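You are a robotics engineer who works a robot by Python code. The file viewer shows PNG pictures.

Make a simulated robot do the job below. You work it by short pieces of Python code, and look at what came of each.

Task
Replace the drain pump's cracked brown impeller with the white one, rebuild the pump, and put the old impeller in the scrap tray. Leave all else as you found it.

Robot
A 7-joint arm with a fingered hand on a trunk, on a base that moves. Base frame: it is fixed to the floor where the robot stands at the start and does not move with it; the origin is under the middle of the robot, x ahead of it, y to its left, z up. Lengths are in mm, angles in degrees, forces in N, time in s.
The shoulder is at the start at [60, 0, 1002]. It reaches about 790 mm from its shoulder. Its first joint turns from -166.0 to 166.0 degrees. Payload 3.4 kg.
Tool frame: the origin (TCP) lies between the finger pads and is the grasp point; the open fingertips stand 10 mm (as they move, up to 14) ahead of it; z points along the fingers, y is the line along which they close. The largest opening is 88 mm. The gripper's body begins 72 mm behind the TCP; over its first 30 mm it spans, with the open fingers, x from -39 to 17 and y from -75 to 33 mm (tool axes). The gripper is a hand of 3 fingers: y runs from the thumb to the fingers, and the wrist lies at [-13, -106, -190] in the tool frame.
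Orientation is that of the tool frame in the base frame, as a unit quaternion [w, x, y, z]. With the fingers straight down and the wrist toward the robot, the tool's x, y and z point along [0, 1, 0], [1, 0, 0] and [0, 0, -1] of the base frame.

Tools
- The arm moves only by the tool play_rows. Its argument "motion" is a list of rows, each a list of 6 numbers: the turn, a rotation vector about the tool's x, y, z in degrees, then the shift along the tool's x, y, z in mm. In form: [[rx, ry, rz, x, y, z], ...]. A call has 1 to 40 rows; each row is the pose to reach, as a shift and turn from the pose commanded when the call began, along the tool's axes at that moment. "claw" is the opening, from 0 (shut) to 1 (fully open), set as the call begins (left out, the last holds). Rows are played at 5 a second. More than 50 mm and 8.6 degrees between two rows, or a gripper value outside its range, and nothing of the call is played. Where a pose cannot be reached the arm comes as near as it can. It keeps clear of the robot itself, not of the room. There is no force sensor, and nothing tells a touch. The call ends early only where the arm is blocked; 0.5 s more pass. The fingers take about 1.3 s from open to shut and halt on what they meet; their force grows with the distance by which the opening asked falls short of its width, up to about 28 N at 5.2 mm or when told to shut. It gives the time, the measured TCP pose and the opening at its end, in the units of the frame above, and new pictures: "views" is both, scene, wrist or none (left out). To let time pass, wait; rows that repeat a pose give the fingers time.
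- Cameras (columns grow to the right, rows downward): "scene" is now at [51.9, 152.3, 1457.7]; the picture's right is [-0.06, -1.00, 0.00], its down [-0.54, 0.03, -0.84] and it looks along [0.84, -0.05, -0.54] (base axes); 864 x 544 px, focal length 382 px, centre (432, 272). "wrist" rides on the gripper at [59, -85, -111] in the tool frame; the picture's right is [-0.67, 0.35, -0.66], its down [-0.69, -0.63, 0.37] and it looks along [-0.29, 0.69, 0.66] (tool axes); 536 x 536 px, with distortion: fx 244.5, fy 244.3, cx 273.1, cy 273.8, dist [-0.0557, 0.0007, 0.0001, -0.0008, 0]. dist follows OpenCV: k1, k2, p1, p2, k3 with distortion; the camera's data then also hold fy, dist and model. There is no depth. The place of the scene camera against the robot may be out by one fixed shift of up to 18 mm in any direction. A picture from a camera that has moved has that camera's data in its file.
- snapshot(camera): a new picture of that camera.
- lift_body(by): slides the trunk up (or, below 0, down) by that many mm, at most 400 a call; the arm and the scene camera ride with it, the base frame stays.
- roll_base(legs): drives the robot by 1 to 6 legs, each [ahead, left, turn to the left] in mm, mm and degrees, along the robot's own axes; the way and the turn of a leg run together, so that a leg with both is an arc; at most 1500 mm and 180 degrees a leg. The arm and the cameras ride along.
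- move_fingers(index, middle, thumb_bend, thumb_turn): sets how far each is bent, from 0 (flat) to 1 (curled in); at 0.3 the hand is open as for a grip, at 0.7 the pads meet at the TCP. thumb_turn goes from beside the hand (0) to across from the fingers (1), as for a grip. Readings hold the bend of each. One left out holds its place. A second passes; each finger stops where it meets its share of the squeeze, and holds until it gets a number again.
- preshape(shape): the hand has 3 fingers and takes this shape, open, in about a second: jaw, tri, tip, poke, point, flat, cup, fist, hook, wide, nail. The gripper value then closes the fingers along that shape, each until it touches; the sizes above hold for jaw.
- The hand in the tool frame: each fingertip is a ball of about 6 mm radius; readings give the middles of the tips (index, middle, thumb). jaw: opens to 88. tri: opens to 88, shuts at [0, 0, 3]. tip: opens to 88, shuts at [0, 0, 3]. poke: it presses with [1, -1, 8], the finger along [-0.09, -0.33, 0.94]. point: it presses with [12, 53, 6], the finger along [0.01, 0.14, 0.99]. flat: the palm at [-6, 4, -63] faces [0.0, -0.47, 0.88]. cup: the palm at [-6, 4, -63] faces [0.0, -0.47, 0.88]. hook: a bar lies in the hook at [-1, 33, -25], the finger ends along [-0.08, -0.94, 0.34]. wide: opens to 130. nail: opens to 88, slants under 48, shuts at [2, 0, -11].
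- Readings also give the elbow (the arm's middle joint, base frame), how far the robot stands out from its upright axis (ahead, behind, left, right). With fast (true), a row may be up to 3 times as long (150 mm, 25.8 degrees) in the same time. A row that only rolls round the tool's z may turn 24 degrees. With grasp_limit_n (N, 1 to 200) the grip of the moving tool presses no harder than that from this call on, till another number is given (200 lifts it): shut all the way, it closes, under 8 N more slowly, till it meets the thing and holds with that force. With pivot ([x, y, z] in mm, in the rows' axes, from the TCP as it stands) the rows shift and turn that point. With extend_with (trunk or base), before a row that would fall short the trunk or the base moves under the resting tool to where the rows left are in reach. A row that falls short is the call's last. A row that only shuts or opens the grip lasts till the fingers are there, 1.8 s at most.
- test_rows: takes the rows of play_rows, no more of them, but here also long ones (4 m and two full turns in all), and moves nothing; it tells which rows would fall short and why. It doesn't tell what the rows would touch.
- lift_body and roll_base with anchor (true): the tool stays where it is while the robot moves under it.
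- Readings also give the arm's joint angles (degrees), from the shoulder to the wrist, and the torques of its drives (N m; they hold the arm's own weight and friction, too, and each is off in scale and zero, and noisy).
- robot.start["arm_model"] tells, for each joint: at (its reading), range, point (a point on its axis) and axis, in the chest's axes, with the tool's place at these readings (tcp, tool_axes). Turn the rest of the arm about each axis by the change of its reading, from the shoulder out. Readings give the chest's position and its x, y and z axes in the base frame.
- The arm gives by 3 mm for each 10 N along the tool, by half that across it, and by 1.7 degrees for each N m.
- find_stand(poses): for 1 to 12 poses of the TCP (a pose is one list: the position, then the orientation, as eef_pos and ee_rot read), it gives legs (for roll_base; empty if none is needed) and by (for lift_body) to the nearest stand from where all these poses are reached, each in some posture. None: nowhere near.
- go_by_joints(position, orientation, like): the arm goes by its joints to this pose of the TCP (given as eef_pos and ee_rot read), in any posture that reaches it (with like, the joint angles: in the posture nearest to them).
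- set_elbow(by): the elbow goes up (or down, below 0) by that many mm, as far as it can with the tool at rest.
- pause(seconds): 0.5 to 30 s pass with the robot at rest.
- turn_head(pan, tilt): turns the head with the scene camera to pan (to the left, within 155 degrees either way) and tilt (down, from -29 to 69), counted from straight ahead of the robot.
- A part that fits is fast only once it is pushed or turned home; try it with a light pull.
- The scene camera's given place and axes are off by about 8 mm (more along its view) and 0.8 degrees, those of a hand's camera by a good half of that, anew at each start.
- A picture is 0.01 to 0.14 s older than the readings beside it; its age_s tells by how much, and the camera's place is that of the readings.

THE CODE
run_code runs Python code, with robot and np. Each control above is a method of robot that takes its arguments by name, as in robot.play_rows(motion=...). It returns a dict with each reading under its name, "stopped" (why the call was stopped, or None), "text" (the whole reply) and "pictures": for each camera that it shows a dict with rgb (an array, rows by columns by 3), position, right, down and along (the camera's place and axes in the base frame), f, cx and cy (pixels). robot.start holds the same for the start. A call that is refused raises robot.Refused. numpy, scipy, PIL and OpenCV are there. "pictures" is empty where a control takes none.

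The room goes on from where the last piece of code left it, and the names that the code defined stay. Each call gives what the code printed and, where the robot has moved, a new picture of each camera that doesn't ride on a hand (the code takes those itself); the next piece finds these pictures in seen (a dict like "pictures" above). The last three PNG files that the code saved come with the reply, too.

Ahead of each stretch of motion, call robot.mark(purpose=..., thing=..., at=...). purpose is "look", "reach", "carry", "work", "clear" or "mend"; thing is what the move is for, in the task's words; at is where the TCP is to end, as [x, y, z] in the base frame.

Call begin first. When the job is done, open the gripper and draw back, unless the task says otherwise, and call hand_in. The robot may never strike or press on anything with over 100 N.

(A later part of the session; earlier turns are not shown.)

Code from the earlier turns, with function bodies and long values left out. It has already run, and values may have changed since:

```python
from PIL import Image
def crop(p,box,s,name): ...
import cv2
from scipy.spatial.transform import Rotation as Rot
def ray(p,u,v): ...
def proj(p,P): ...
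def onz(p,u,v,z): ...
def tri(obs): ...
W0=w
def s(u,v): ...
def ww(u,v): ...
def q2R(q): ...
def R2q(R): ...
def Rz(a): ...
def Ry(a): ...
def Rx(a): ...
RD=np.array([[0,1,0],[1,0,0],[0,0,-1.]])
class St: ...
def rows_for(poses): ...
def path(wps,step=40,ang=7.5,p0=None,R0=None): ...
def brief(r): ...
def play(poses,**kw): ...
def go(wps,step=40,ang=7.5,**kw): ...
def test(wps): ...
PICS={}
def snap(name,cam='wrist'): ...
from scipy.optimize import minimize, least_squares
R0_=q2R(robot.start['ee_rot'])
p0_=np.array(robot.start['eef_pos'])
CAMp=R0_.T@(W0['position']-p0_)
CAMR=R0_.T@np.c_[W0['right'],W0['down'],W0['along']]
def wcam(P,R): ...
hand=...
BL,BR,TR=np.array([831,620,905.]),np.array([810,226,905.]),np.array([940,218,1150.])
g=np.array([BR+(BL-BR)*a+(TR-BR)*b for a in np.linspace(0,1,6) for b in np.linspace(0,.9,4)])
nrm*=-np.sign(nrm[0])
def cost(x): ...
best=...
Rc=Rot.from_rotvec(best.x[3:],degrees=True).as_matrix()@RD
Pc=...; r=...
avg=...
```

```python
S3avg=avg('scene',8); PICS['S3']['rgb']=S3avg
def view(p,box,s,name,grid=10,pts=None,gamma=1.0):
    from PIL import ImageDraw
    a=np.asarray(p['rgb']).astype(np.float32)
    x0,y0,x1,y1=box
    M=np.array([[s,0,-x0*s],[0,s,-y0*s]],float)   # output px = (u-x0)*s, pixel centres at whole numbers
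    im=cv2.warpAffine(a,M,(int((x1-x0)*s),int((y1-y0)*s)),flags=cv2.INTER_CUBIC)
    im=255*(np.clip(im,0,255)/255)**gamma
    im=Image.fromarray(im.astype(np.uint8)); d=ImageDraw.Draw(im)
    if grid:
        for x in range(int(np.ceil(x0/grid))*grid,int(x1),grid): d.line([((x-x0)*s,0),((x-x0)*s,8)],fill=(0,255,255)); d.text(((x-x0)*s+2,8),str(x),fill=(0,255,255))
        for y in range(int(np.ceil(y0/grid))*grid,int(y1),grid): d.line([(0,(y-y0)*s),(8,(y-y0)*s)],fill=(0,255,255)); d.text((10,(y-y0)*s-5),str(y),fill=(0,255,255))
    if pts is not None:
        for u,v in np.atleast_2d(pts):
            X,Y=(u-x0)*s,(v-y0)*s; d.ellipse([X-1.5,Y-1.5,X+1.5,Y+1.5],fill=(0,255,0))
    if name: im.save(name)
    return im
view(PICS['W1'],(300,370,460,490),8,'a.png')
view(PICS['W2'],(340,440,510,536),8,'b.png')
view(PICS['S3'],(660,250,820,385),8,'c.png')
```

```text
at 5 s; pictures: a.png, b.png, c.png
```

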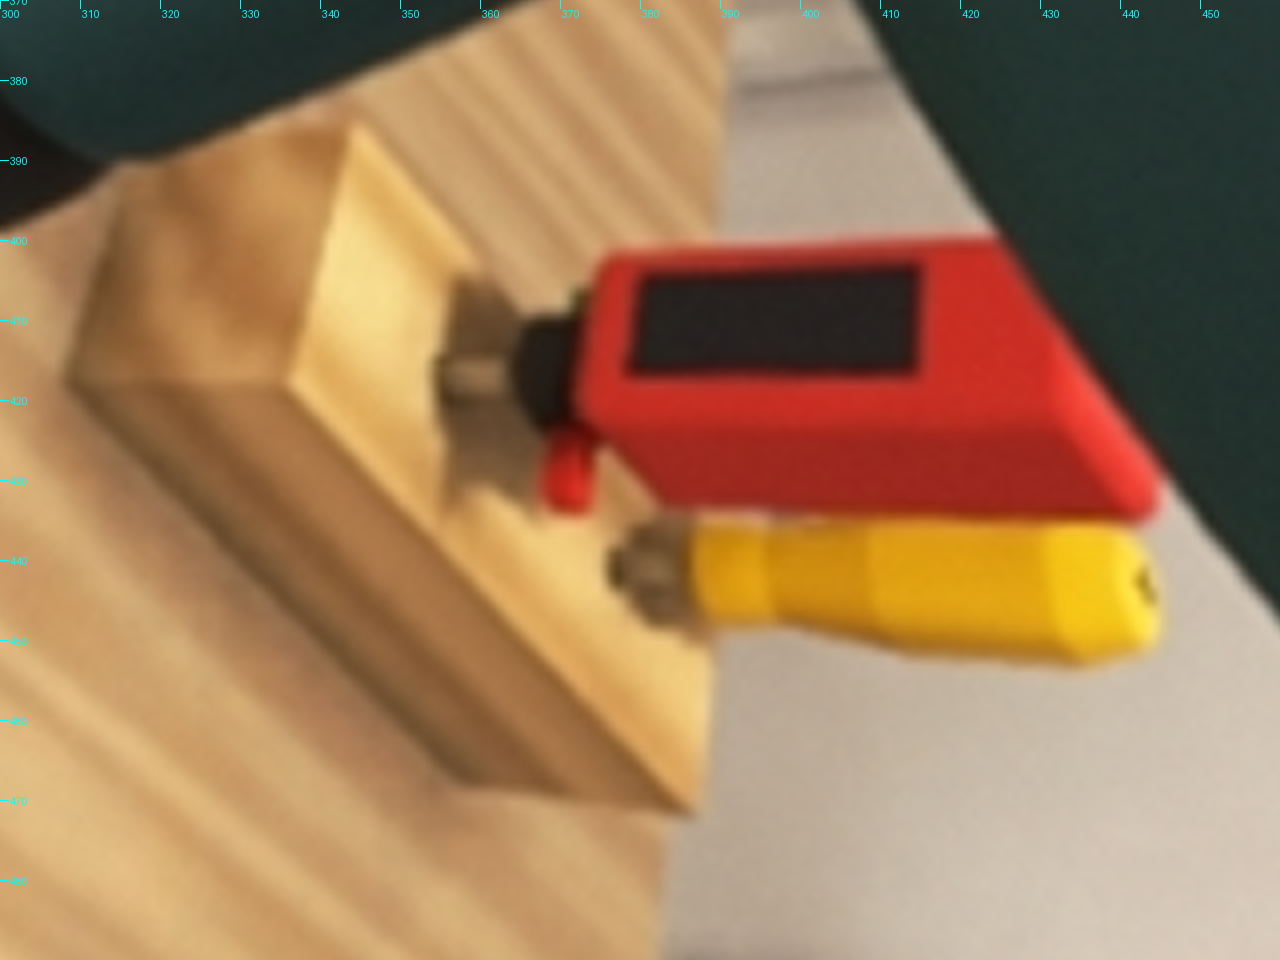

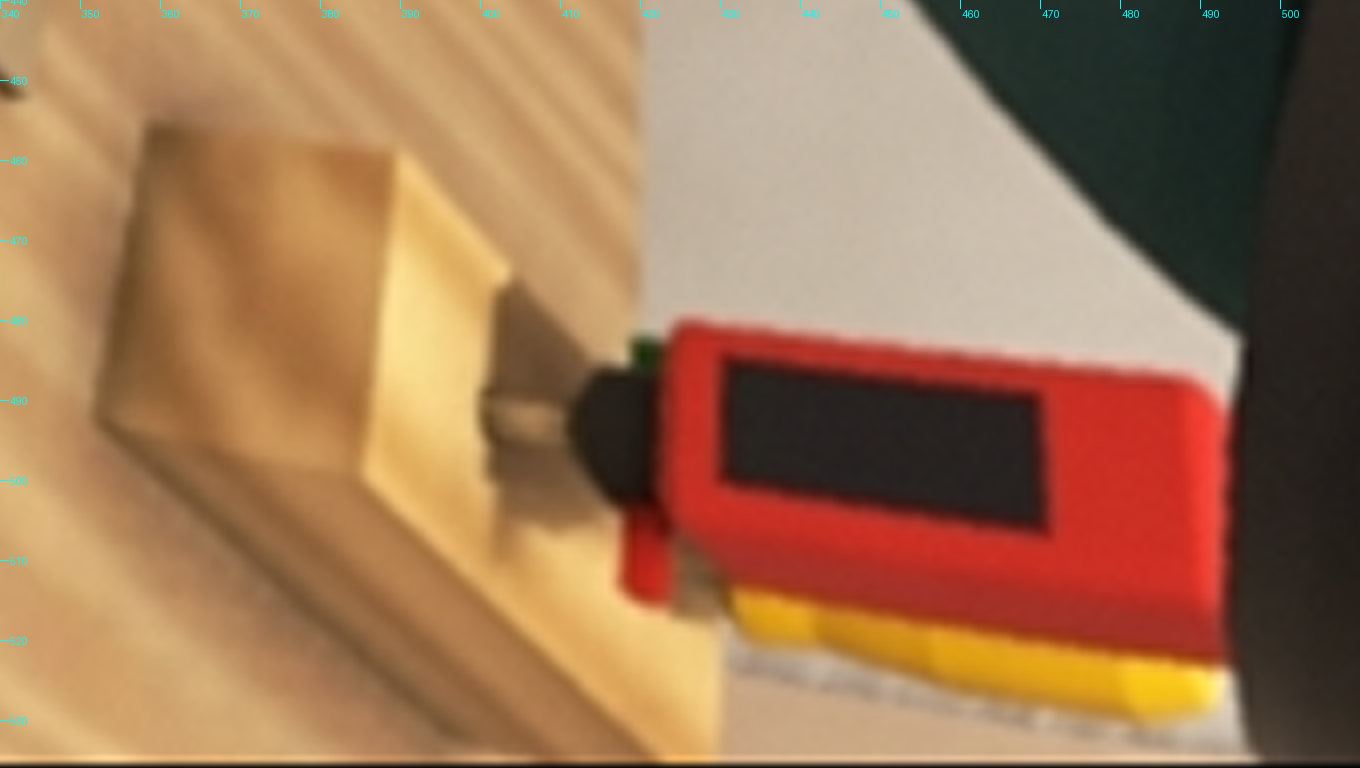

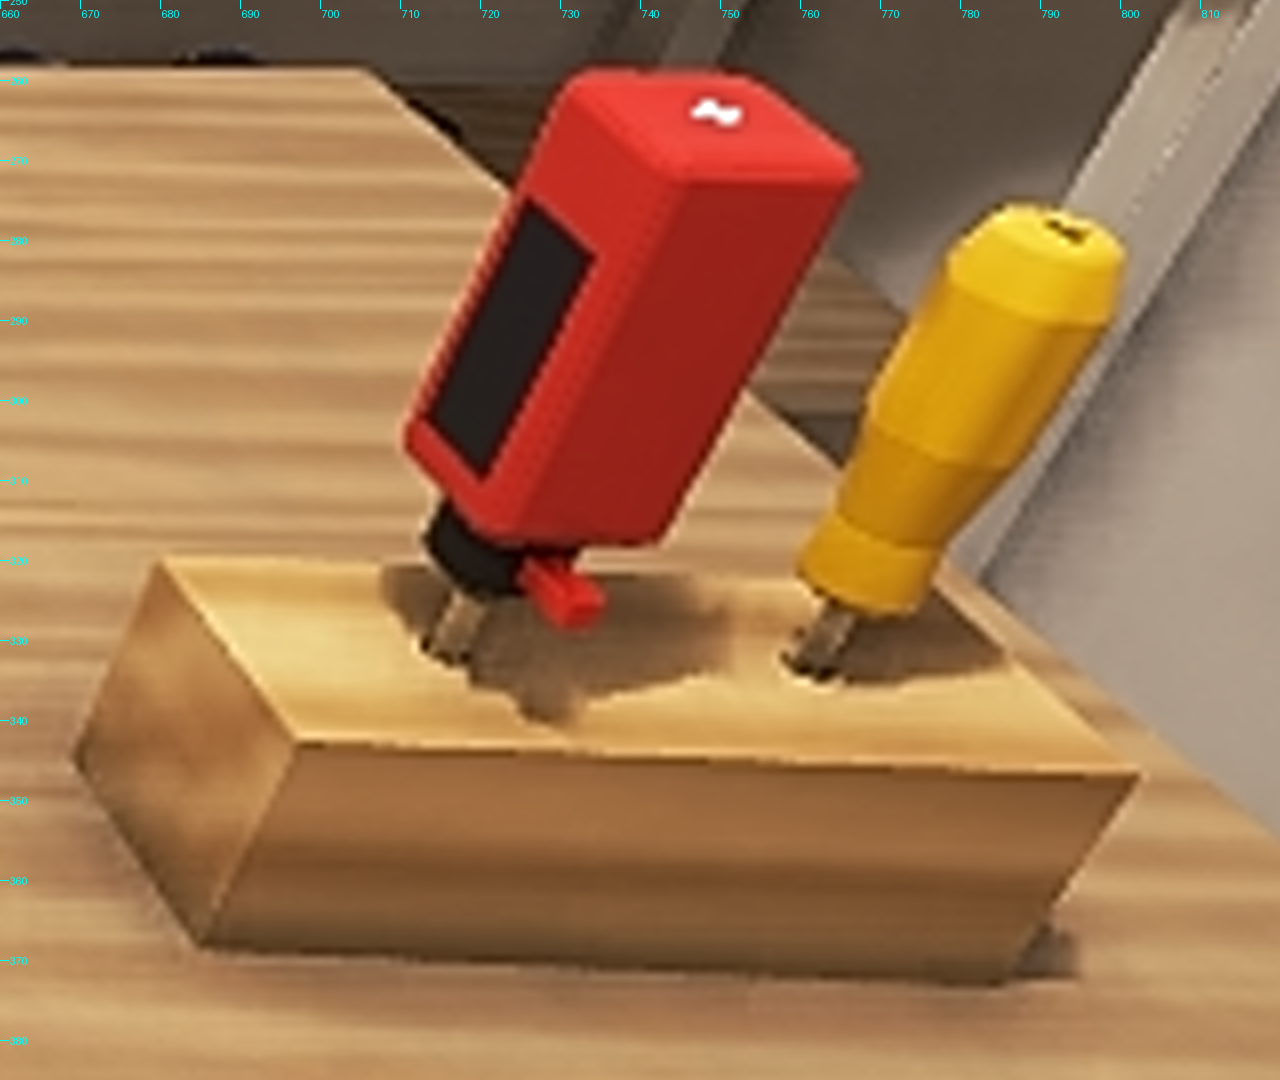

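```python
view(PICS['W0'],(95,140,275,350),6,'a.png')
view(PICS['W1'],(55,160,295,435),5,'b.png')
view(PICS['W2'],(105,210,365,536),4,'c.png')
```

```text
at 5 s; pictures: a.png, b.png, c.png
```

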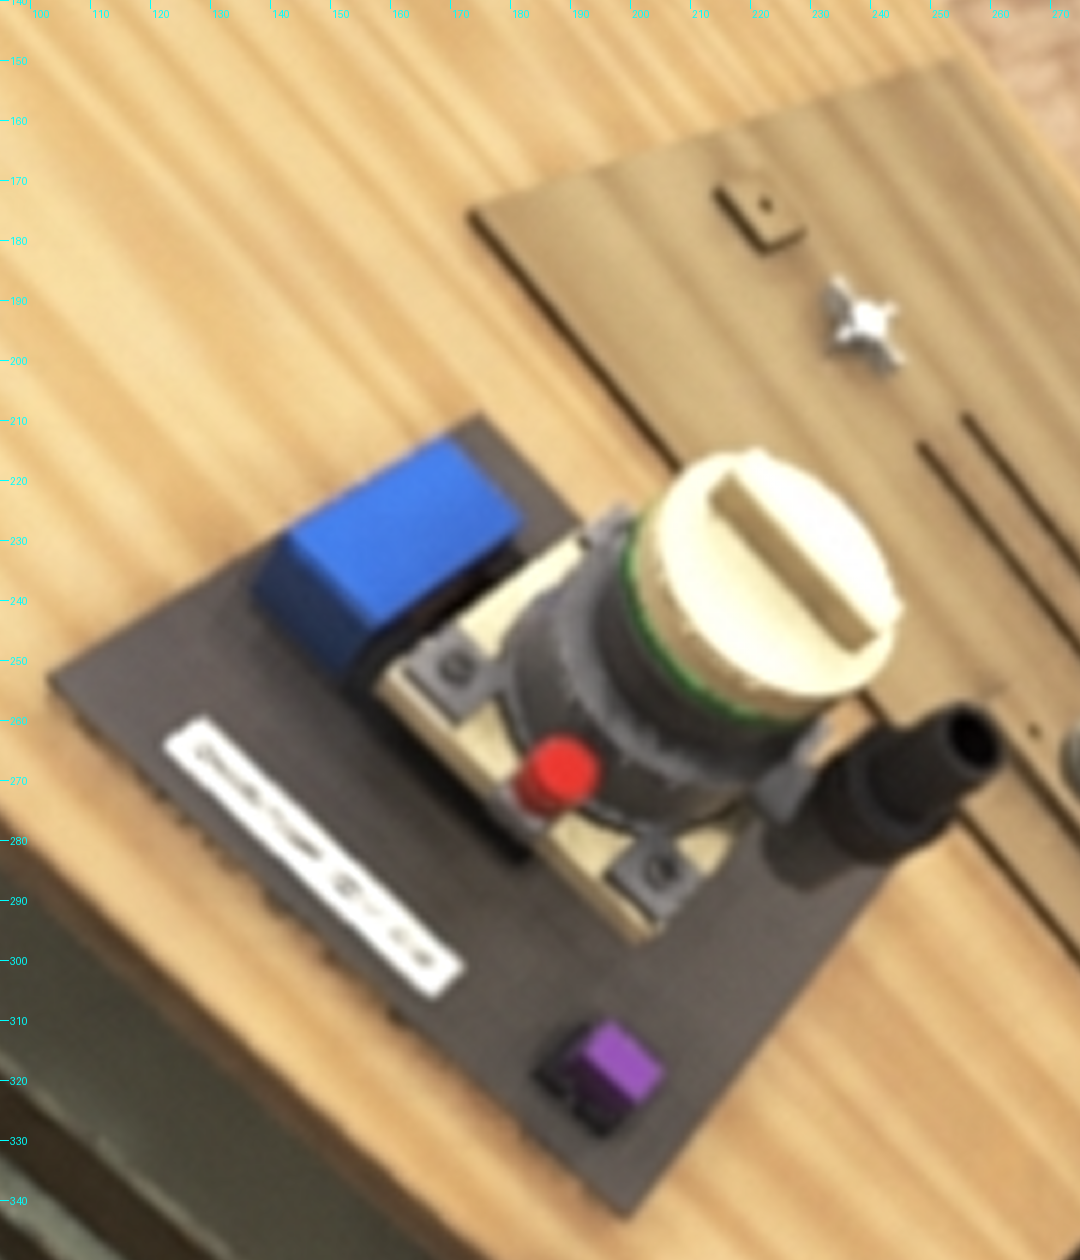

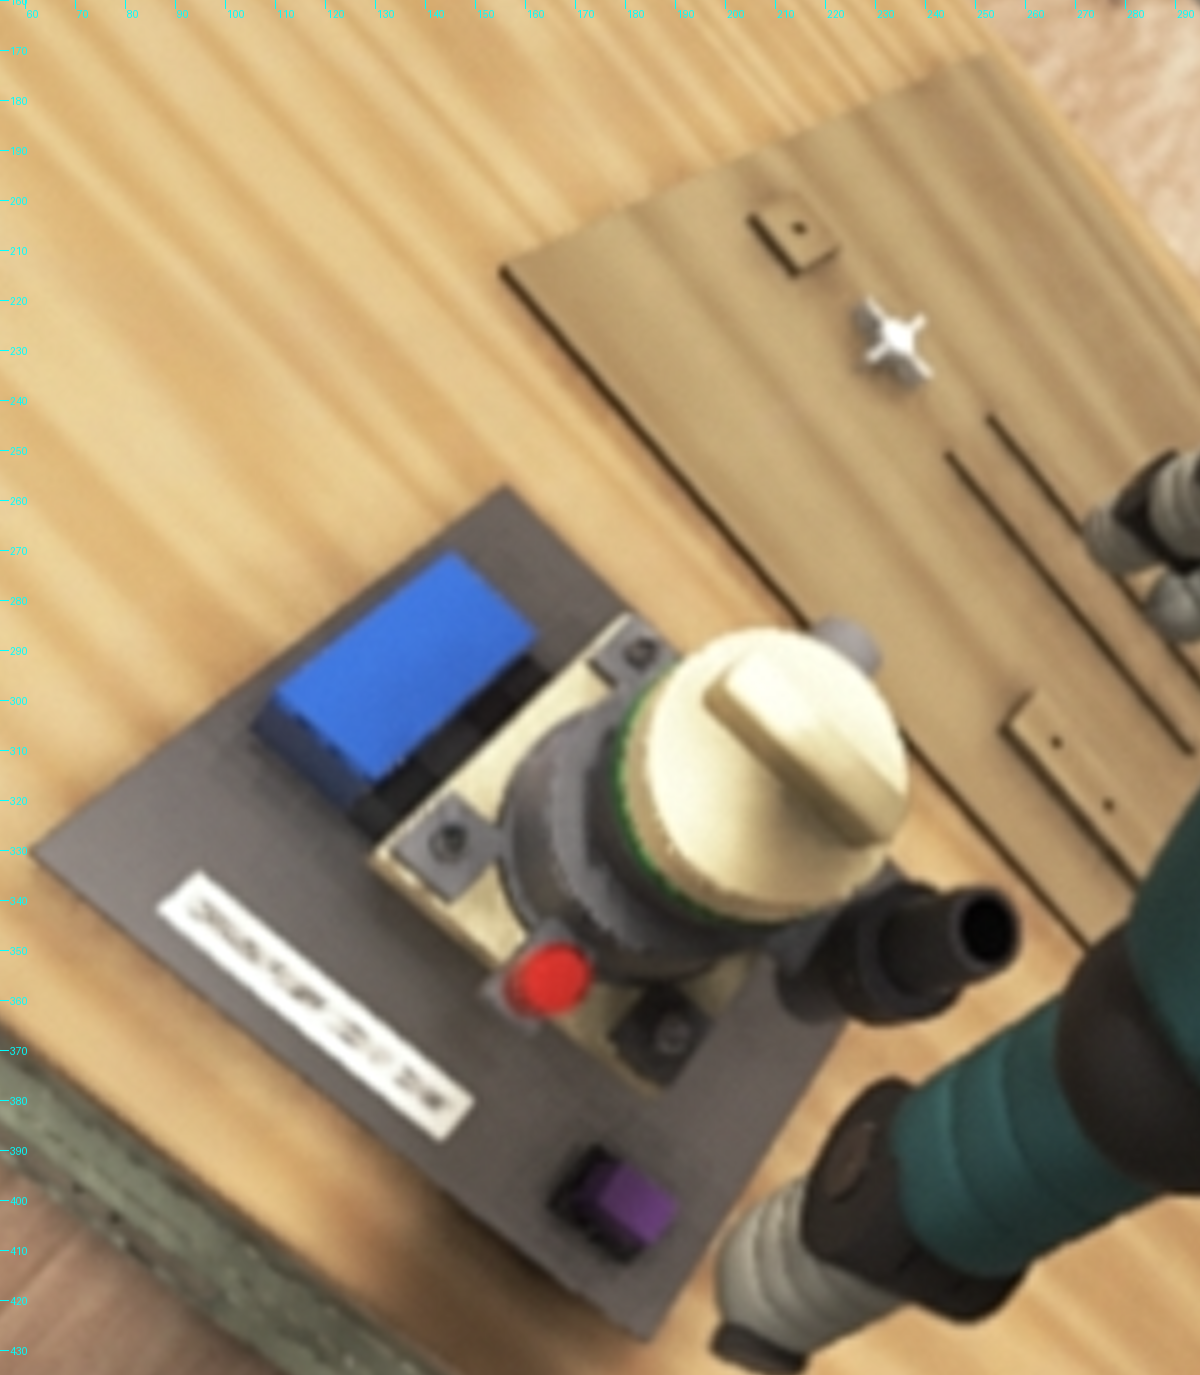

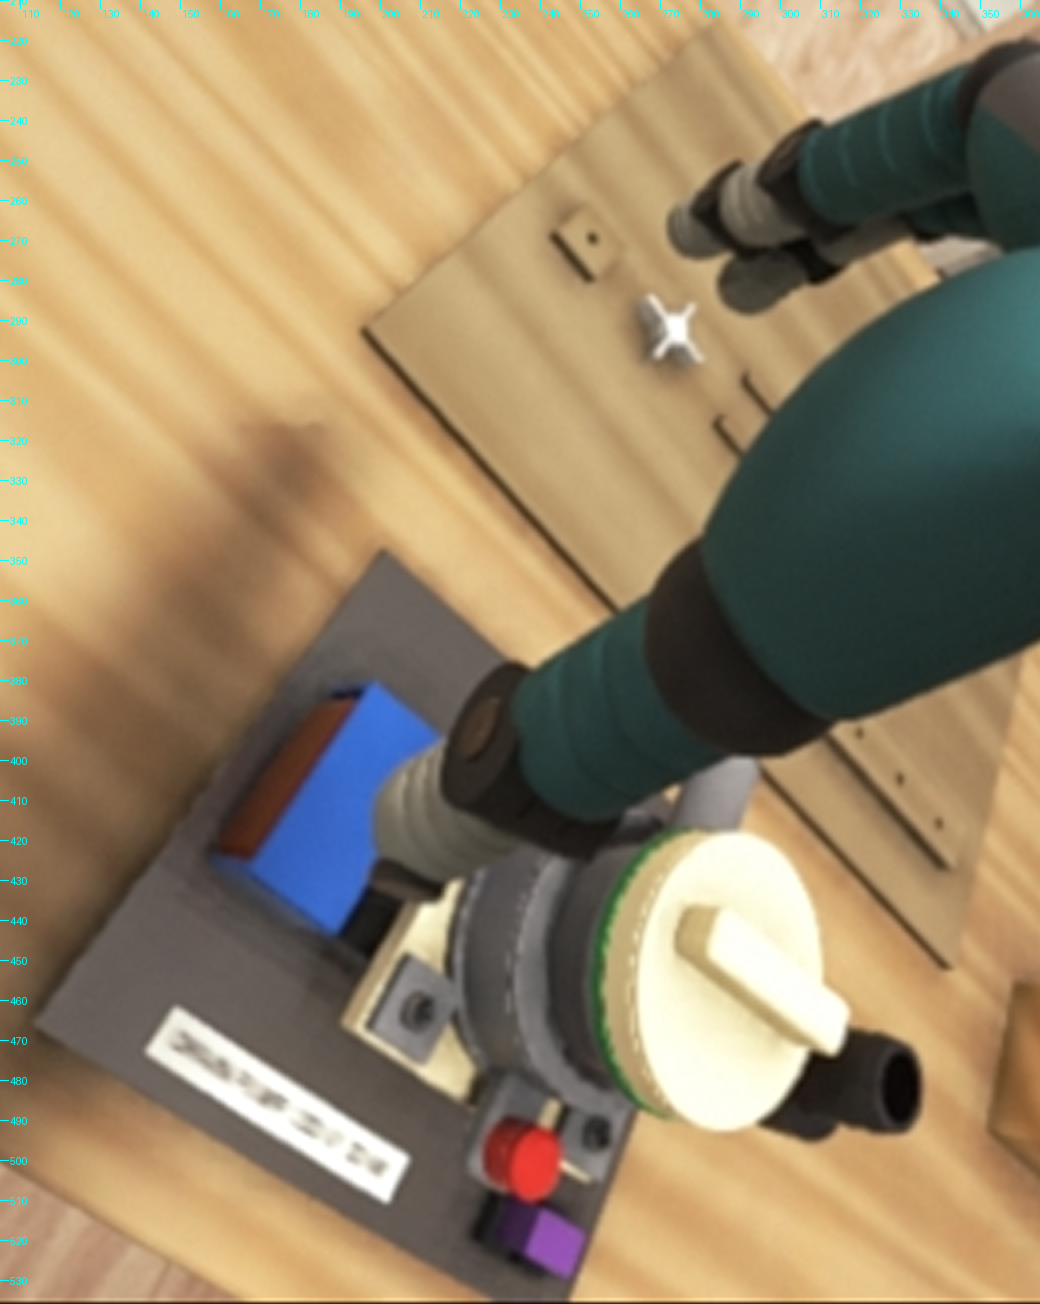

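```python
view(PICS['S3'],(470,315,610,435),10,'a.png')
view(PICS['S3'],(440,250,655,360),7,'b.png')
ims=[]
for n in ['S0','S1','S2']:
    p=PICS[n]; T=p['tcp']+p['tips']@p['R'].T; uv=proj(p,T); c=uv.mean(0).round()
    box=(c[0]-45,c[1]-45,c[0]+45,c[1]+55); print(n,box,uv)
    ims.append(np.array(view(p,box,6,None,pts=uv)))
Image.fromarray(np.hstack(ims)).save('c.png')
```

```text
S0 (np.float64(578.0), np.float64(277.0), np.float64(668.0), np.float64(377.0)) [[603.98 304.18]
 [614.24 303.24]
 [649.55 359.39]]
S1 (np.float64(509.0), np.float64(235.0), np.float64(599.0), np.float64(335.0)) [[542.71 267.43]
 [551.46 266.77]
 [569.28 306.  ]]
S2 (np.float64(409.0), np.float64(225.0), np.float64(499.0), np.float64(325.0)) [[448.27 259.01]
 [456.28 258.43]
 [457.76 291.16]]
at 5 s; pictures: a.png, b.png, c.png
```

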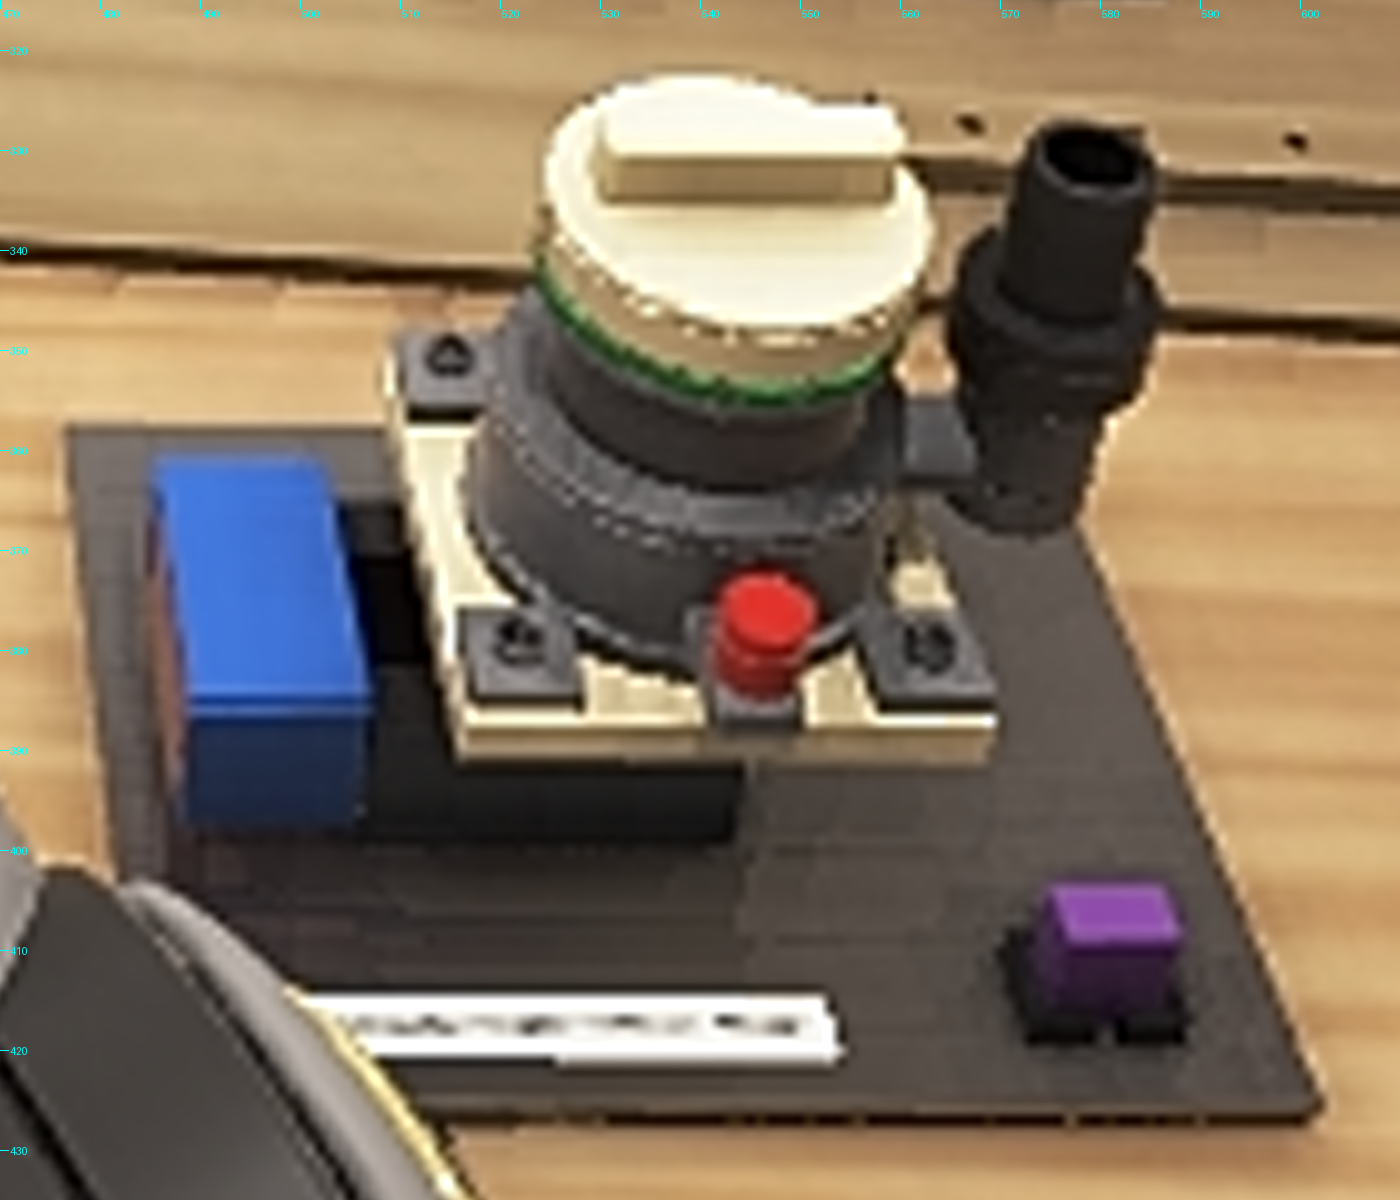

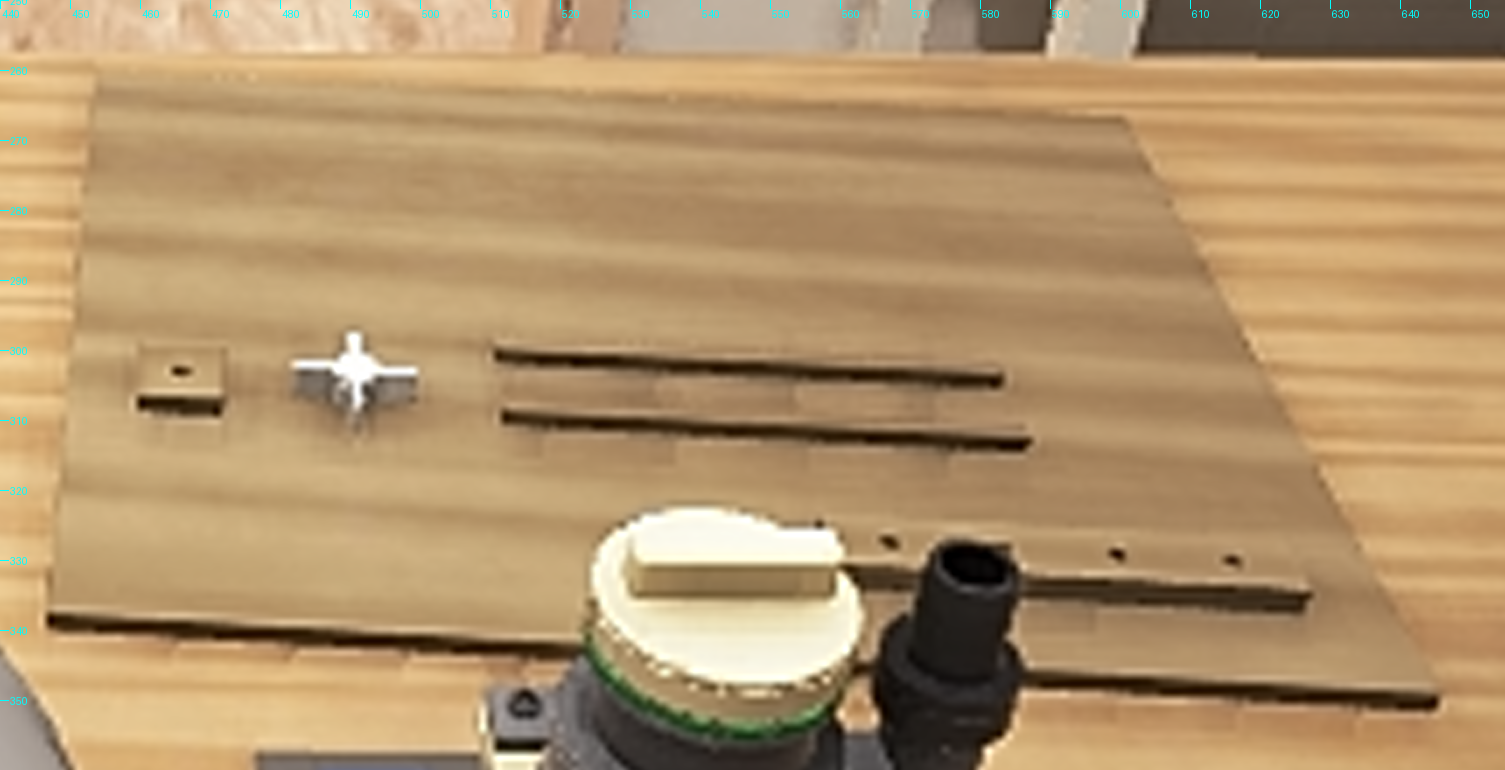

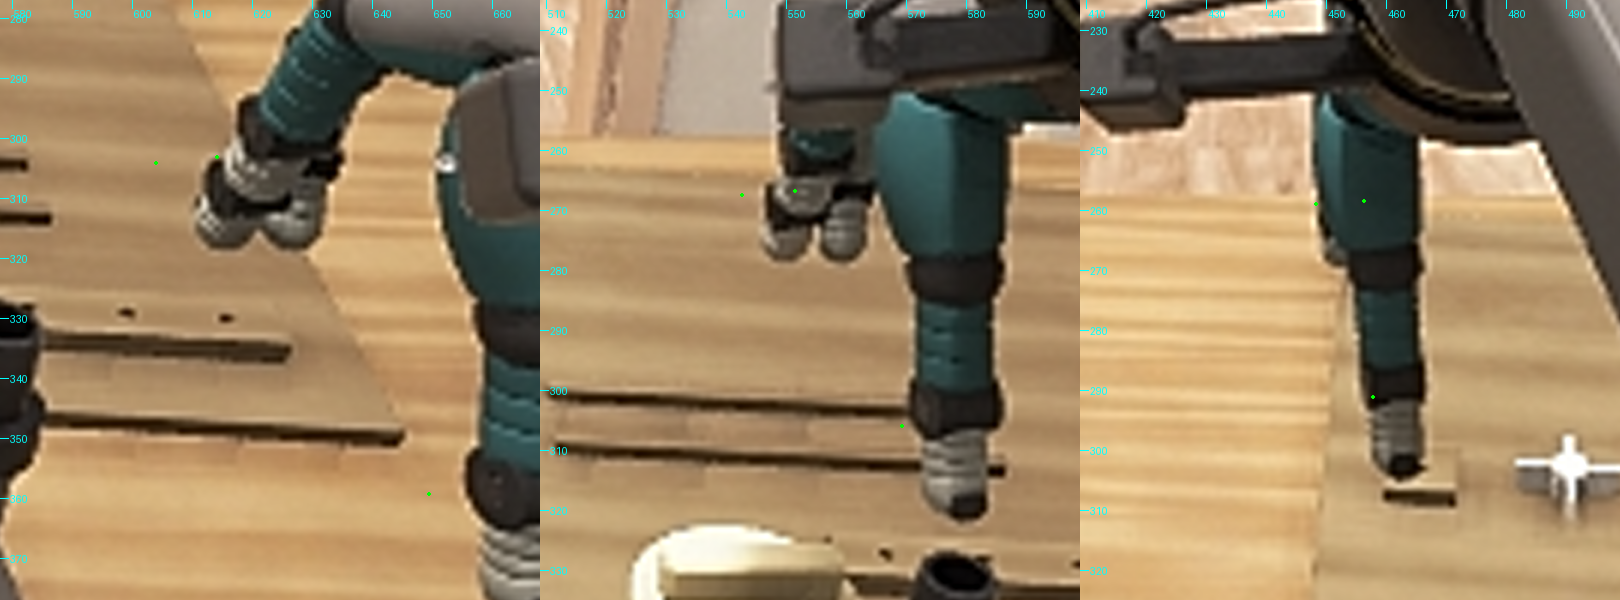

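```python
OBS={}  # name -> {pic:(u,v,sigma)}
def add(pic,org,s,d,sig=0.5):
    for k,(x,y) in d.items(): OBS.setdefault(k,{})[pic]=(org[0]+x/s,org[1]+y/s,sig)
add('W0',(95,140),6,dict(hole=(766,204),imp=(868,322),bFL=(447,435),bFR=(524,519),bNL=(286,535),bNR=(372,621),lNL=(163,744),lFL=(202,716),lFR=(466,967),lNR=(433,999),red=(563,769),noz=(972,738),pFL=(480,411),pNL=(47,680),pNR=(627,1218),sNL=(458,665),sNR=(661,868),h2=(1034,731)))
add('W1',(55,160),5,dict(hole=(799,228),imp=(897,338),bFL=(452,550),bFR=(538,633),bNL=(274,692),bNR=(374,780),lNL=(156,908),lFL=(198,870),lFR=(475,1102),lNR=(442,1142),red=(556,976),noz=(987,929),pFL=(507,483),pNL=(30,853),pNR=(648,1343),sNL=(450,842),sNR=(672,1036),sFL=(642,653),h1=(1056,742),h2=(1108,804)))
add('W2',(105,210),4,dict(hole=(593,238),imp=(675,329),bFL=(375,682),lNL=(145,1050),lFL=(176,1005),lFR=(411,1159),lNR=(388,1204),red=(531,1163),noz=(901,1088),pFL=(383,548),pNL=(35,1024),sNL=(421,1010),sNR=(597,1133),h2=(860,733),h3=(900,779),h4=(938,823)))
add('S3',(470,315),10,dict(bFL=(152,458),bFR=(325,458),bNL=(188,697),bNR=(370,697),lFR=(826,995),lNR=(843,1060),red=(768,610),noz=(1094,157),pFL=(65,427),pNR=(1325,1103),sNL=(520,637),sNR=(930,643),sFL=(450,352)))
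add('S3',(440,250),7,dict(hole=(181,371),imp=(355,367),h1=(889,542),h3=(1117,554),h4=(1232,560)))
add('W1',(300,370),8,dict(kNL=(290,383),kFL=(355,122),kNR=(697,817),kNLb=(66,385),gFB=(637,274),gNB=(626,377),gFT=(921,263),gNT=(918,377)))
add('W2',(340,440),8,dict(kNL=(362,474),kFL=(397,150),kNLb=(97,418),gFB=(724,355),gNB=(720,482),gFT=(1040,394),gNT=(1050,536)))
add('S3',(660,250),8,dict(kNL=(297,742),kFL=(161,559),kNR=(1141,774),kNLb=(200,947),gFB=(427,422),gNB=(484,482),gFT=(530,198),gNT=(596,258)))
TIPOBS=[('S0',0,578+224/6,277+222/6),('S0',1,578+292/6,277+224/6),('S1',0,509+246/6,235+238/6),('S1',1,509+302/6,235+240/6),('S1',2,509+412/6,235+492/6),('S2',2,409+317/6,225+455/6),
        ('W2',0,105+692/4,210+232/4),('W2',1,105+748/4,210+285/4)]
CAL={'wrist':np.zeros(6),'scene':np.zeros(6)}; DPIC={}
def cam(name,cal=None,dp=None):
    p=PICS[name]; c=(cal or CAL)[p['cam']]; M=np.c_[p['right'],p['down'],p['along']]
    U_,_,Vt=np.linalg.svd(M); M=U_@Vt
    d=(DPIC if dp is None else dp).get(name,np.zeros(6))
    q=dict(p); q['position']=np.array(p['position'])+M@c[:3]+d[:3]
    M=Rot.from_rotvec(d[3:],degrees=True).as_matrix()@M@Rot.from_rotvec(c[3:],degrees=True).as_matrix(); q['right'],q['down'],q['along']=M.T
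    return q
sift=cv2.SIFT_create(contrastThreshold=0.02)
def feats(n):
    g=cv2.cvtColor(np.asarray(PICS[n]['rgb']).astype(np.uint8),cv2.COLOR_RGB2GRAY); m=np.full(g.shape,255,np.uint8)
    if PICS[n]['cam']=='wrist': cv2.fillPoly(m,[hand.astype(np.int32)],0); m=cv2.erode(m,np.ones((15,15),np.uint8))
    k,d=sift.detectAndCompute(g,m); return np.array([x.pt for x in k])-0.25,d
def automatch(a,b,tol=14):
    ka,da=feats(a);kb,db=feats(b);n=0; ca,cb=cam(a),cam(b)
    for m,m2 in cv2.BFMatcher().knnMatch(da,db,k=2):
        if m.distance<0.65*m2.distance:
            X,e=tri([(ca,*ka[m.queryIdx]),(cb,*kb[m.trainIdx])]); dist=(X-ca['position'])@ca['along']
            if 100<dist<5000 and np.linalg.norm(proj(ca,X)-ka[m.queryIdx])<tol:
                key='auto_%s_%d'%(a,m.queryIdx); OBS.setdefault(key,{})[a]=(*ka[m.queryIdx],0.5); OBS[key][b]=(*kb[m.trainIdx],0.5); n+=1
    return n
for a,b in [('W1','W0'),('W1','W2'),('W1','W3'),('W1','S0'),('W3','S0'),('W2','W3'),('W2','S0')]: print(a,b,automatch(a,b))
PT={}
def bundle(verbose=True):
    from scipy.sparse import lil_matrix
    names=[k for k,v in OBS.items() if len(v)>=2]
    pics=sorted({p for k in names for p in OBS[k]}|{t[0] for t in TIPOBS}); wp=[p for p in pics]
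    X0=np.array([PT[k] if k in PT else tri([(cam(p),u,v) for p,(u,v,_) in OBS[k].items()])[0] for k in names])
    idx={p:[(i,)+tuple(OBS[k][p]) for i,k in enumerate(names) if p in OBS[k]] for p in pics}; idx={p:np.array(v) for p,v in idx.items() if len(v)}
    nc=12+6*len(wp)
    def unpack(x): return {'wrist':x[:6],'scene':x[6:12]},{p:x[12+6*i:18+6*i] for i,p in enumerate(wp)},x[nc:].reshape(-1,3)
    def res(x):
        cal,dp,X=unpack(x); cs={p:cam(p,cal,dp) for p in pics}; out=[]
        for p,a in idx.items():
            e=((np.atleast_2d(proj(cs[p],X[a[:,0].astype(int)]))-a[:,1:3])/a[:,3:4]); n=np.linalg.norm(e,axis=1,keepdims=True)+1e-9
            out.append((e*np.sqrt(4*np.log1p(n**2/4))/n).ravel())
        for p,i,u,v in TIPOBS:
            P=PICS[p]; out.append((proj(cs[p],P['tcp']+P['R']@P['tips'][i])-[u,v])/(1.2 if P['cam']=='scene' else 2.5))
        out.append(x[:6]/[3,3,3,.5,.5,.5]); out.append(x[6:12]/[14,14,14,.8,.8,.8])
        for p in wp: out.append(dp[p]/([.4,.4,.4,.1,.1,.1] if PICS[p]['cam']=='wrist' else [.3,.3,.3,.04,.04,.04]))
        return np.concatenate(out)
    x=np.r_[CAL['wrist'],CAL['scene'],np.concatenate([DPIC.get(p,np.zeros(6)) for p in wp]),X0.ravel()]
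    import scipy.sparse as sp, scipy.sparse.linalg as spl
    rowpt=np.concatenate([np.repeat(a[:,0].astype(int),2) for a in idx.values()]); lam=1e-4; r=res(x)
    for it in range(40):
        Jc=np.zeros((len(r),nc))
        for j in range(nc): d=np.zeros(len(x)); d[j]=1e-4; Jc[:,j]=(res(x+d)-r)/1e-4
        I,Jx,V_=[],[],[]
        for j in range(3):
            d=np.zeros(len(x)); d[nc+j::3]=1e-3; dr=(res(x+d)-r)/1e-3; I.append(np.arange(len(rowpt)));Jx.append(rowpt*3+j);V_.append(dr[:len(rowpt)])
        J=sp.hstack([sp.csr_matrix(Jc),sp.csr_matrix((np.concatenate(V_),(np.concatenate(I),np.concatenate(Jx))),shape=(len(r),len(x)-nc))]).tocsc()
        H=(J.T@J).tocsc(); g=J.T@r
        for _ in range(8):
            dx=-spl.spsolve(H+lam*sp.diags(H.diagonal()+1e-9),g); r2=res(x+dx)
            if r2@r2<r@r: break
            lam*=10
        else: break
        imp=r@r-r2@r2; x=x+dx; r=r2; lam=max(lam/10,1e-8)
        if imp<0.02: break
    cal,dp,X=unpack(x); CAL.update(cal); DPIC.update(dp); PT.update(dict(zip(names,X)))
    lu=spl.splu((H+1e-9*sp.eye(len(x))).tocsc()); E=np.zeros((len(x),12)); E[:12]=np.eye(12); sd=np.sqrt(np.diag(lu.solve(E)[:12]))
    print('it',it,'cost',r@r,len(r)-len(x),CAL,'sd',sd)
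    if verbose:
        for k in names:
            if not k.startswith('auto'): print(k,PT[k],{p:round(float(np.linalg.norm(proj(cam(p),PT[k])-o[:2])),1) for p,o in OBS[k].items()})
        for p,i,u,v in TIPOBS: P=PICS[p]; print(p,i,proj(cam(p),P['tcp']+P['R']@P['tips'][i])-[u,v])
        print(DPIC)
bundle()
```

```text
W1 W0 366
W1 W2 288
W1 W3 117
W1 S0 87
W3 S0 103
W2 W3 201
W2 S0 90
it 39 cost 1420.9705090386544 1721 {'wrist': array([ 2.5 , -1.48,  4.55, -0.  ,  0.17, -0.28]), 'scene': array([-0.76, -4.09, 10.97,  0.85, -0.72, -0.24])} sd [0.95 0.76 2.16 0.15 0.21 0.13 1.35 2.39 2.01 0.21 0.1  0.16]
hole [806.41  41.03 900.77] {'W0': 0.1, 'W1': 0.0, 'W2': 0.1, 'S3': 0.1}
imp [799.01 -18.36 904.74] {'W0': 0.2, 'W1': 0.1, 'W2': 0.0, 'S3': 0.4}
bFL [578.96  32.14 934.52] {'W0': 0.4, 'W1': 0.1, 'W2': 0.2, 'S3': 0.4}
bFR [576.42   1.16 935.67] {'W0': 0.4, 'W1': 0.2, 'S3': 0.2}
bNL [521.77  35.17 933.07] {'W0': 0.3, 'W1': 0.1, 'S3': 0.5}
bNR [519.12   4.69 935.6 ] {'W0': 0.9, 'W1': 0.4, 'S3': 0.2}
lNL [477.53  19.47 895.1 ] {'W0': 0.2, 'W1': 0.0, 'W2': 0.1}
lFL [489.44  18.9  896.15] {'W0': 0.1, 'W1': 0.0, 'W2': 0.1}
lFR [483.88 -71.49 896.97] {'W0': 0.2, 'W1': 0.2, 'W2': 0.0, 'S3': 0.1}
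lNR [471.91 -70.93 895.95] {'W0': 0.1, 'W1': 0.1, 'W2': 0.1, 'S3': 0.1}
red [495.3  -50.97 979.45] {'W0': 0.2, 'W1': 0.5, 'W2': 0.6, 'S3': 0.5}
noz [ 541.75 -111.48 1034.53] {'W0': 0.3, 'W1': 0.0, 'W2': 0.1, 'S3': 0.2}
pFL [630.2   39.98 892.7 ] {'W0': 0.2, 'W1': 0.4, 'W2': 0.3, 'S3': 0.3}
pNL [471.32  48.3  892.88] {'W0': 0.0, 'W1': 0.2, 'W2': 0.2}
pNR [ 459.76 -148.37  895.96] {'W0': 0.5, 'W1': 0.2, 'S3': 0.4}
sNL [512.6  -17.41 956.1 ] {'W0': 0.3, 'W1': 0.4, 'W2': 0.5, 'S3': 0.3}
sNR [508.5 -87.  956. ] {'W0': 0.7, 'W1': 0.9, 'W2': 0.2, 'S3': 0.2}
h2 [ 696.13 -203.77  906.06] {'W0': 14.6, 'W1': 0.1, 'W2': 0.1}
sFL [581.16 -21.5  956.84] {'W1': 0.0, 'S3': 0.1}
h1 [ 702.56 -171.4   903.4 ] {'W1': 0.1, 'S3': 0.1}
h3 [ 692.67 -240.13  904.31] {'W2': 0.0, 'S3': 0.0}
h4 [ 688.09 -274.67  904.17] {'W2': 0.1, 'S3': 0.1}
kNL [ 587.28 -372.46  955.98] {'W1': 0.2, 'W2': 0.1, 'S3': 0.3}
kFL [ 655.79 -380.9   955.27] {'W1': 0.1, 'W2': 0.0, 'S3': 0.1}
kNR [ 565.56 -559.59  957.62] {'W1': 0.1, 'S3': 0.0}
kNLb [ 586.48 -372.84  888.45] {'W1': 0.5, 'W2': 0.2, 'S3': 0.3}
gFB [ 629.14 -407.71 1018.42] {'W1': 0.2, 'W2': 0.5, 'S3': 0.3}
gNB [ 604.61 -404.39 1018.99] {'W1': 0.1, 'W2': 0.2, 'S3': 0.1}
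gFT [ 629.03 -406.75 1081.56] {'W1': 0.2, 'W2': 0.2, 'S3': 0.2}
gNT [ 603.84 -403.4  1081.93] {'W1': 0.0, 'W2': 0.2, 'S3': 0.2}
S0 0 [-0.66  0.78]
S0 1 [-1.37 -0.49]
S1 0 [0.44 1.43]
S1 1 [0.08 0.45]
S1 2 [ 0.66 -0.67]
S2 2 [ 1.57 -0.69]
W2 0 [ 2.  -0.4]
W2 1 [ 0.74 -1.69]
{'S0': array([ 0.03,  0.03, -0.04,  0.02,  0.  ,  0.01]), 'S1': array([-0.04, -0.05, -0.03, -0.  ,  0.01, -0.01]), 'S2': array([ 0.01, -0.07,  0.03, -0.01, -0.  , -0.01]), 'S3': array([ 0.01,  0.09,  0.04, -0.01, -0.01,  0.02]), 'W0': array([ 0.57, -0.4 ,  0.21, -0.  ,  0.08, -0.03]), 'W1': array([-0.78,  0.16, -0.39,  0.05, -0.01,  0.06]), 'W2': array([ 0.02,  0.43,  0.16, -0.02, -0.03,  0.01]), 'W3': array([ 0.28, -0.22,  0.03, -0.03, -0.02, -0.05])}
at 5 s; pictures: none, as the robot has not moved
```

```python
from PIL import ImageDraw
def boxl(c,h,yaw=0,R=None):
    R=Rz(yaw) if R is None else R; c=np.array(c,float); L=[]
    for ax in range(3):
        o=[i for i in range(3) if i!=ax]
        for a in (-1,1):
            for b in (-1,1):
                p=np.zeros(3);p[o[0]]=a*h[o[0]];p[o[1]]=b*h[o[1]];q=p.copy();p[ax]=-h[ax];q[ax]=h[ax]
                L.append(np.linspace(c+R@p,c+R@q,5))
    return L
def circ(c,r,R=np.eye(3)):
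    t=np.linspace(0,2*np.pi,40); return [np.array(c)+np.c_[r*np.cos(t),r*np.sin(t),0*t]@R.T]
def seg(a,b): return [np.linspace(np.array(a,float),np.array(b,float),6)]
def over(n,center,half,s,lines=(),pts=(),gamma=1.0,name=None):
    p=cam(n); c=proj(p,center).round() if len(center)==3 else np.array(center)
    hx,hy=(half,half) if np.isscalar(half) else half
    box=(c[0]-hx,c[1]-hy,c[0]+hx,c[1]+hy)
    im=view(p,box,s,None,gamma=gamma,pts=proj(p,pts) if len(pts) else None); d=ImageDraw.Draw(im)
    for L in lines:
        uv=(proj(p,L)-box[:2])*s; d.line([tuple(x) for x in uv],fill=(0,255,255),width=1)
    d.text((im.width-110,im.height-14),'%s %d %d x%g'%(n,box[0],box[1],s),fill=(255,255,0))
    print(n,'org',box[:2],'s',s)
    if name: im.save(name)
    return np.array(im)
def hs(ims,name): Image.fromarray(np.hstack(ims)).save(name)
S=cam('S3')
print('hole',onz(S,660+445/8,250+648/8,956.3),onz(S,660+812/8,250+665/8,956.3))
print('hole W1',onz(cam('W1'),300+450/8,370+372/8,956.3),onz(cam('W2'),340+500/8,440+418/8,956.3))
for z in (1100,1105,1110): print(onz(S,660+717/8,250+112/8,z))
print('red tab',tri([(S,660+580/8,250+612/8),(cam('W1'),300+568/8,370+500/8),(cam('W2'),340+645/8,440+598/8)]))
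DC=np.array([614.5,-424.5,0]); 
L=boxl(DC+[0,0,1054],(20,19,50),-7)+circ(DC+[0,0,982],12)+seg(DC+[0,0,950],DC+[0,0,1110])
hs([over(n,DC+[0,0,1030],55,5,L) for n in ('S3','W1','W2')],'a.png')
PC=np.array([545,-54.3,0])
L=circ(PC+[0,0,1030],29)+circ(PC+[0,0,985],37)+circ(PC+[0,0,950],38)+boxl(PC+[0,0,1035],(5,22,5),-3.4)
hs([over(n,PC+[0,0,990],65,4.5,L) for n in ('S3','W1','W2')],'b.png')
```

```text
hole [ 617.62 -429.14  956.3 ] [ 607.51 -514.48  956.3 ]
hole W1 [ 618.23 -431.71  956.3 ] [ 616.56 -435.76  956.3 ]
[ 633.95 -445.93 1100.  ]
[ 625.92 -437.49 1105.  ]
[ 617.9  -429.05 1110.  ]
red tab (array([ 584.95, -422.48,  996.26]), [0.6, 0.9, 0.4])
S3 org (np.float64(675.0), np.float64(247.0)) s 5
W1 org (np.float64(335.0), np.float64(362.0)) s 5
W2 org (np.float64(386.0), np.float64(443.0)) s 5
S3 org (np.float64(476.0), np.float64(285.0)) s 4.5
W1 org (np.float64(133.0), np.float64(256.0)) s 4.5
W2 org (np.float64(201.0), np.float64(385.0)) s 4.5
at 5 s; pictures: a.png, b.png
```

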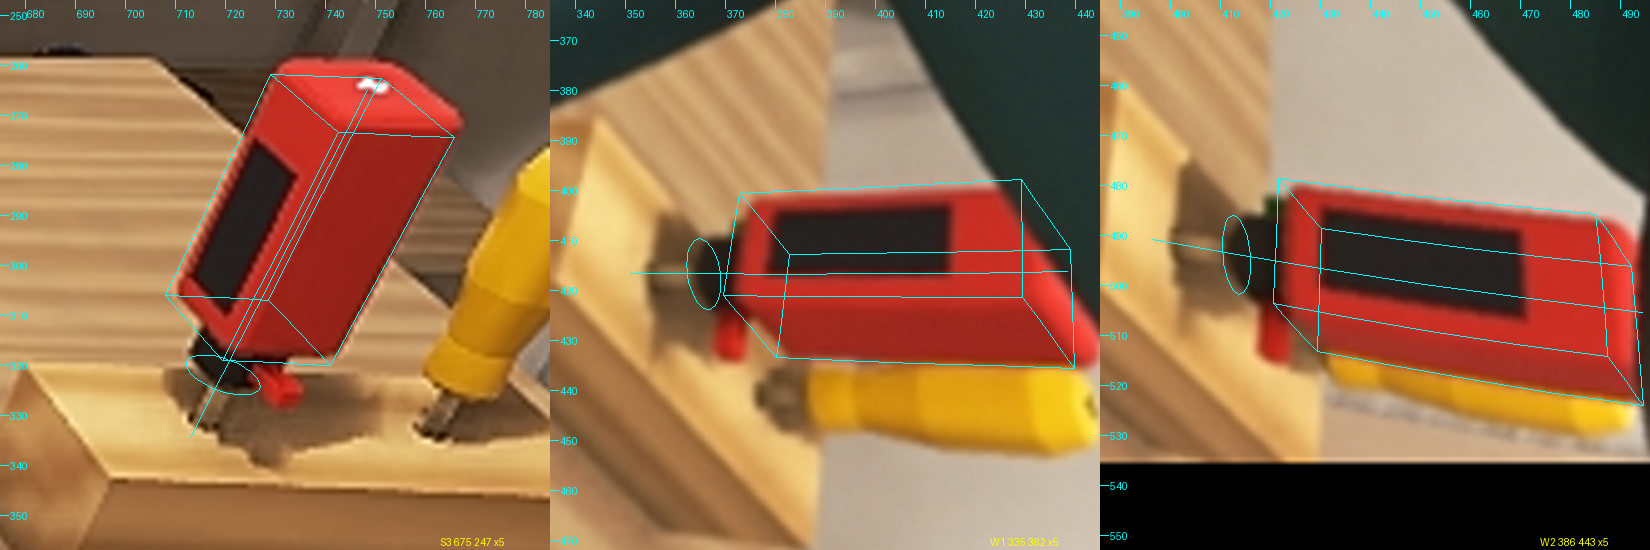

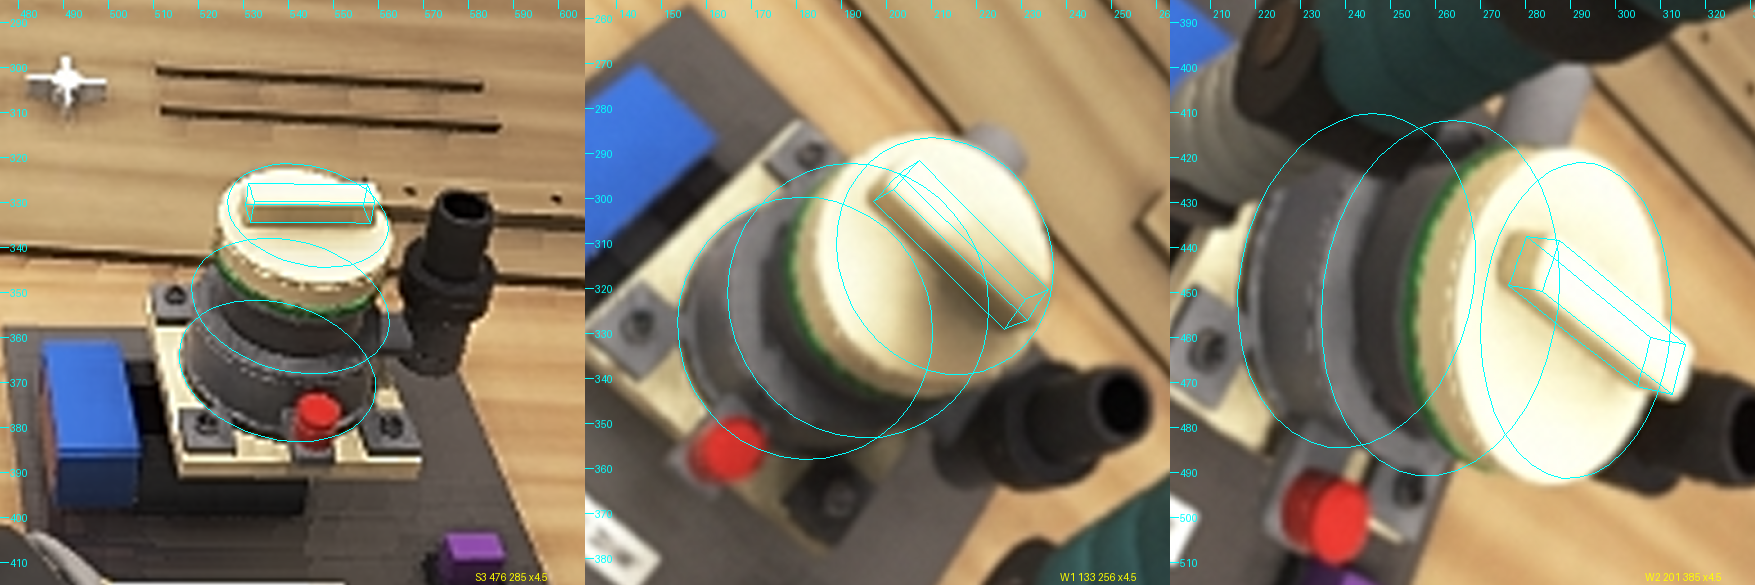

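```python
Rg=Rz(-7)@RD
r=test([([640,90,1125],RD),([645,-165,1125],RD),([615.5,-426,1160],Rg),([615.5,-426,1078],Rg),([615.5,-426,1190],Rg)])
robot.mark(purpose='reach',thing='powered screwdriver',at=[615.5,-426,1078])
go([([645,90,1115],RD),([645,-165,1125],RD)])
def snapavg(name,camn='wrist',n=4):
    p=snap(name,camn); p['rgb']=(p['rgb'].astype(float)+avg(camn,n-1)*(n-1))/n; return p
snapavg('W4');snap('S4','scene')
go([([630,-330,1165],Rz(-4)@RD),([615.5,-426,1160],Rg)])
snapavg('W5');snap('S5','scene')
view(PICS['W4'],(0,130,330,536),3.5,'a.png',grid=20)
view(PICS['W5'],(0,130,400,536),3.5,'b.png',grid=20)
```

```text
would fall short: row 2, 3, 4, 5 (row 2: the arm is stretched; short by 96.0 mm and 0.0 degrees; no clear posture reaches the last pose from here; it does with the base 212.0 mm ahead and -212.0 to the left; with extend_with the robot looks for a place from which the rows are in reach)
fingertips at the last pose, as now bent (base frame): [[665.0, -427.0, 1187.0], [664.0, -441.0, 1186.0], [566.0, -420.0, 1188.0]]
t 7.8 pos [644.7, -67.7, 1118.8] err [-0.3 97.3 -6.2] rot err [-0.08 -0.08 -0.08] w 87.5 stopped None
t 8.8 pos [642.0, -79.8, 1120.6] err [ 26.5 346.2 -39.4] rot err [-0.09 -0.08  6.92] w 87.5 stopped None
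at 9 s; pictures: scene, a.png, b.png
```

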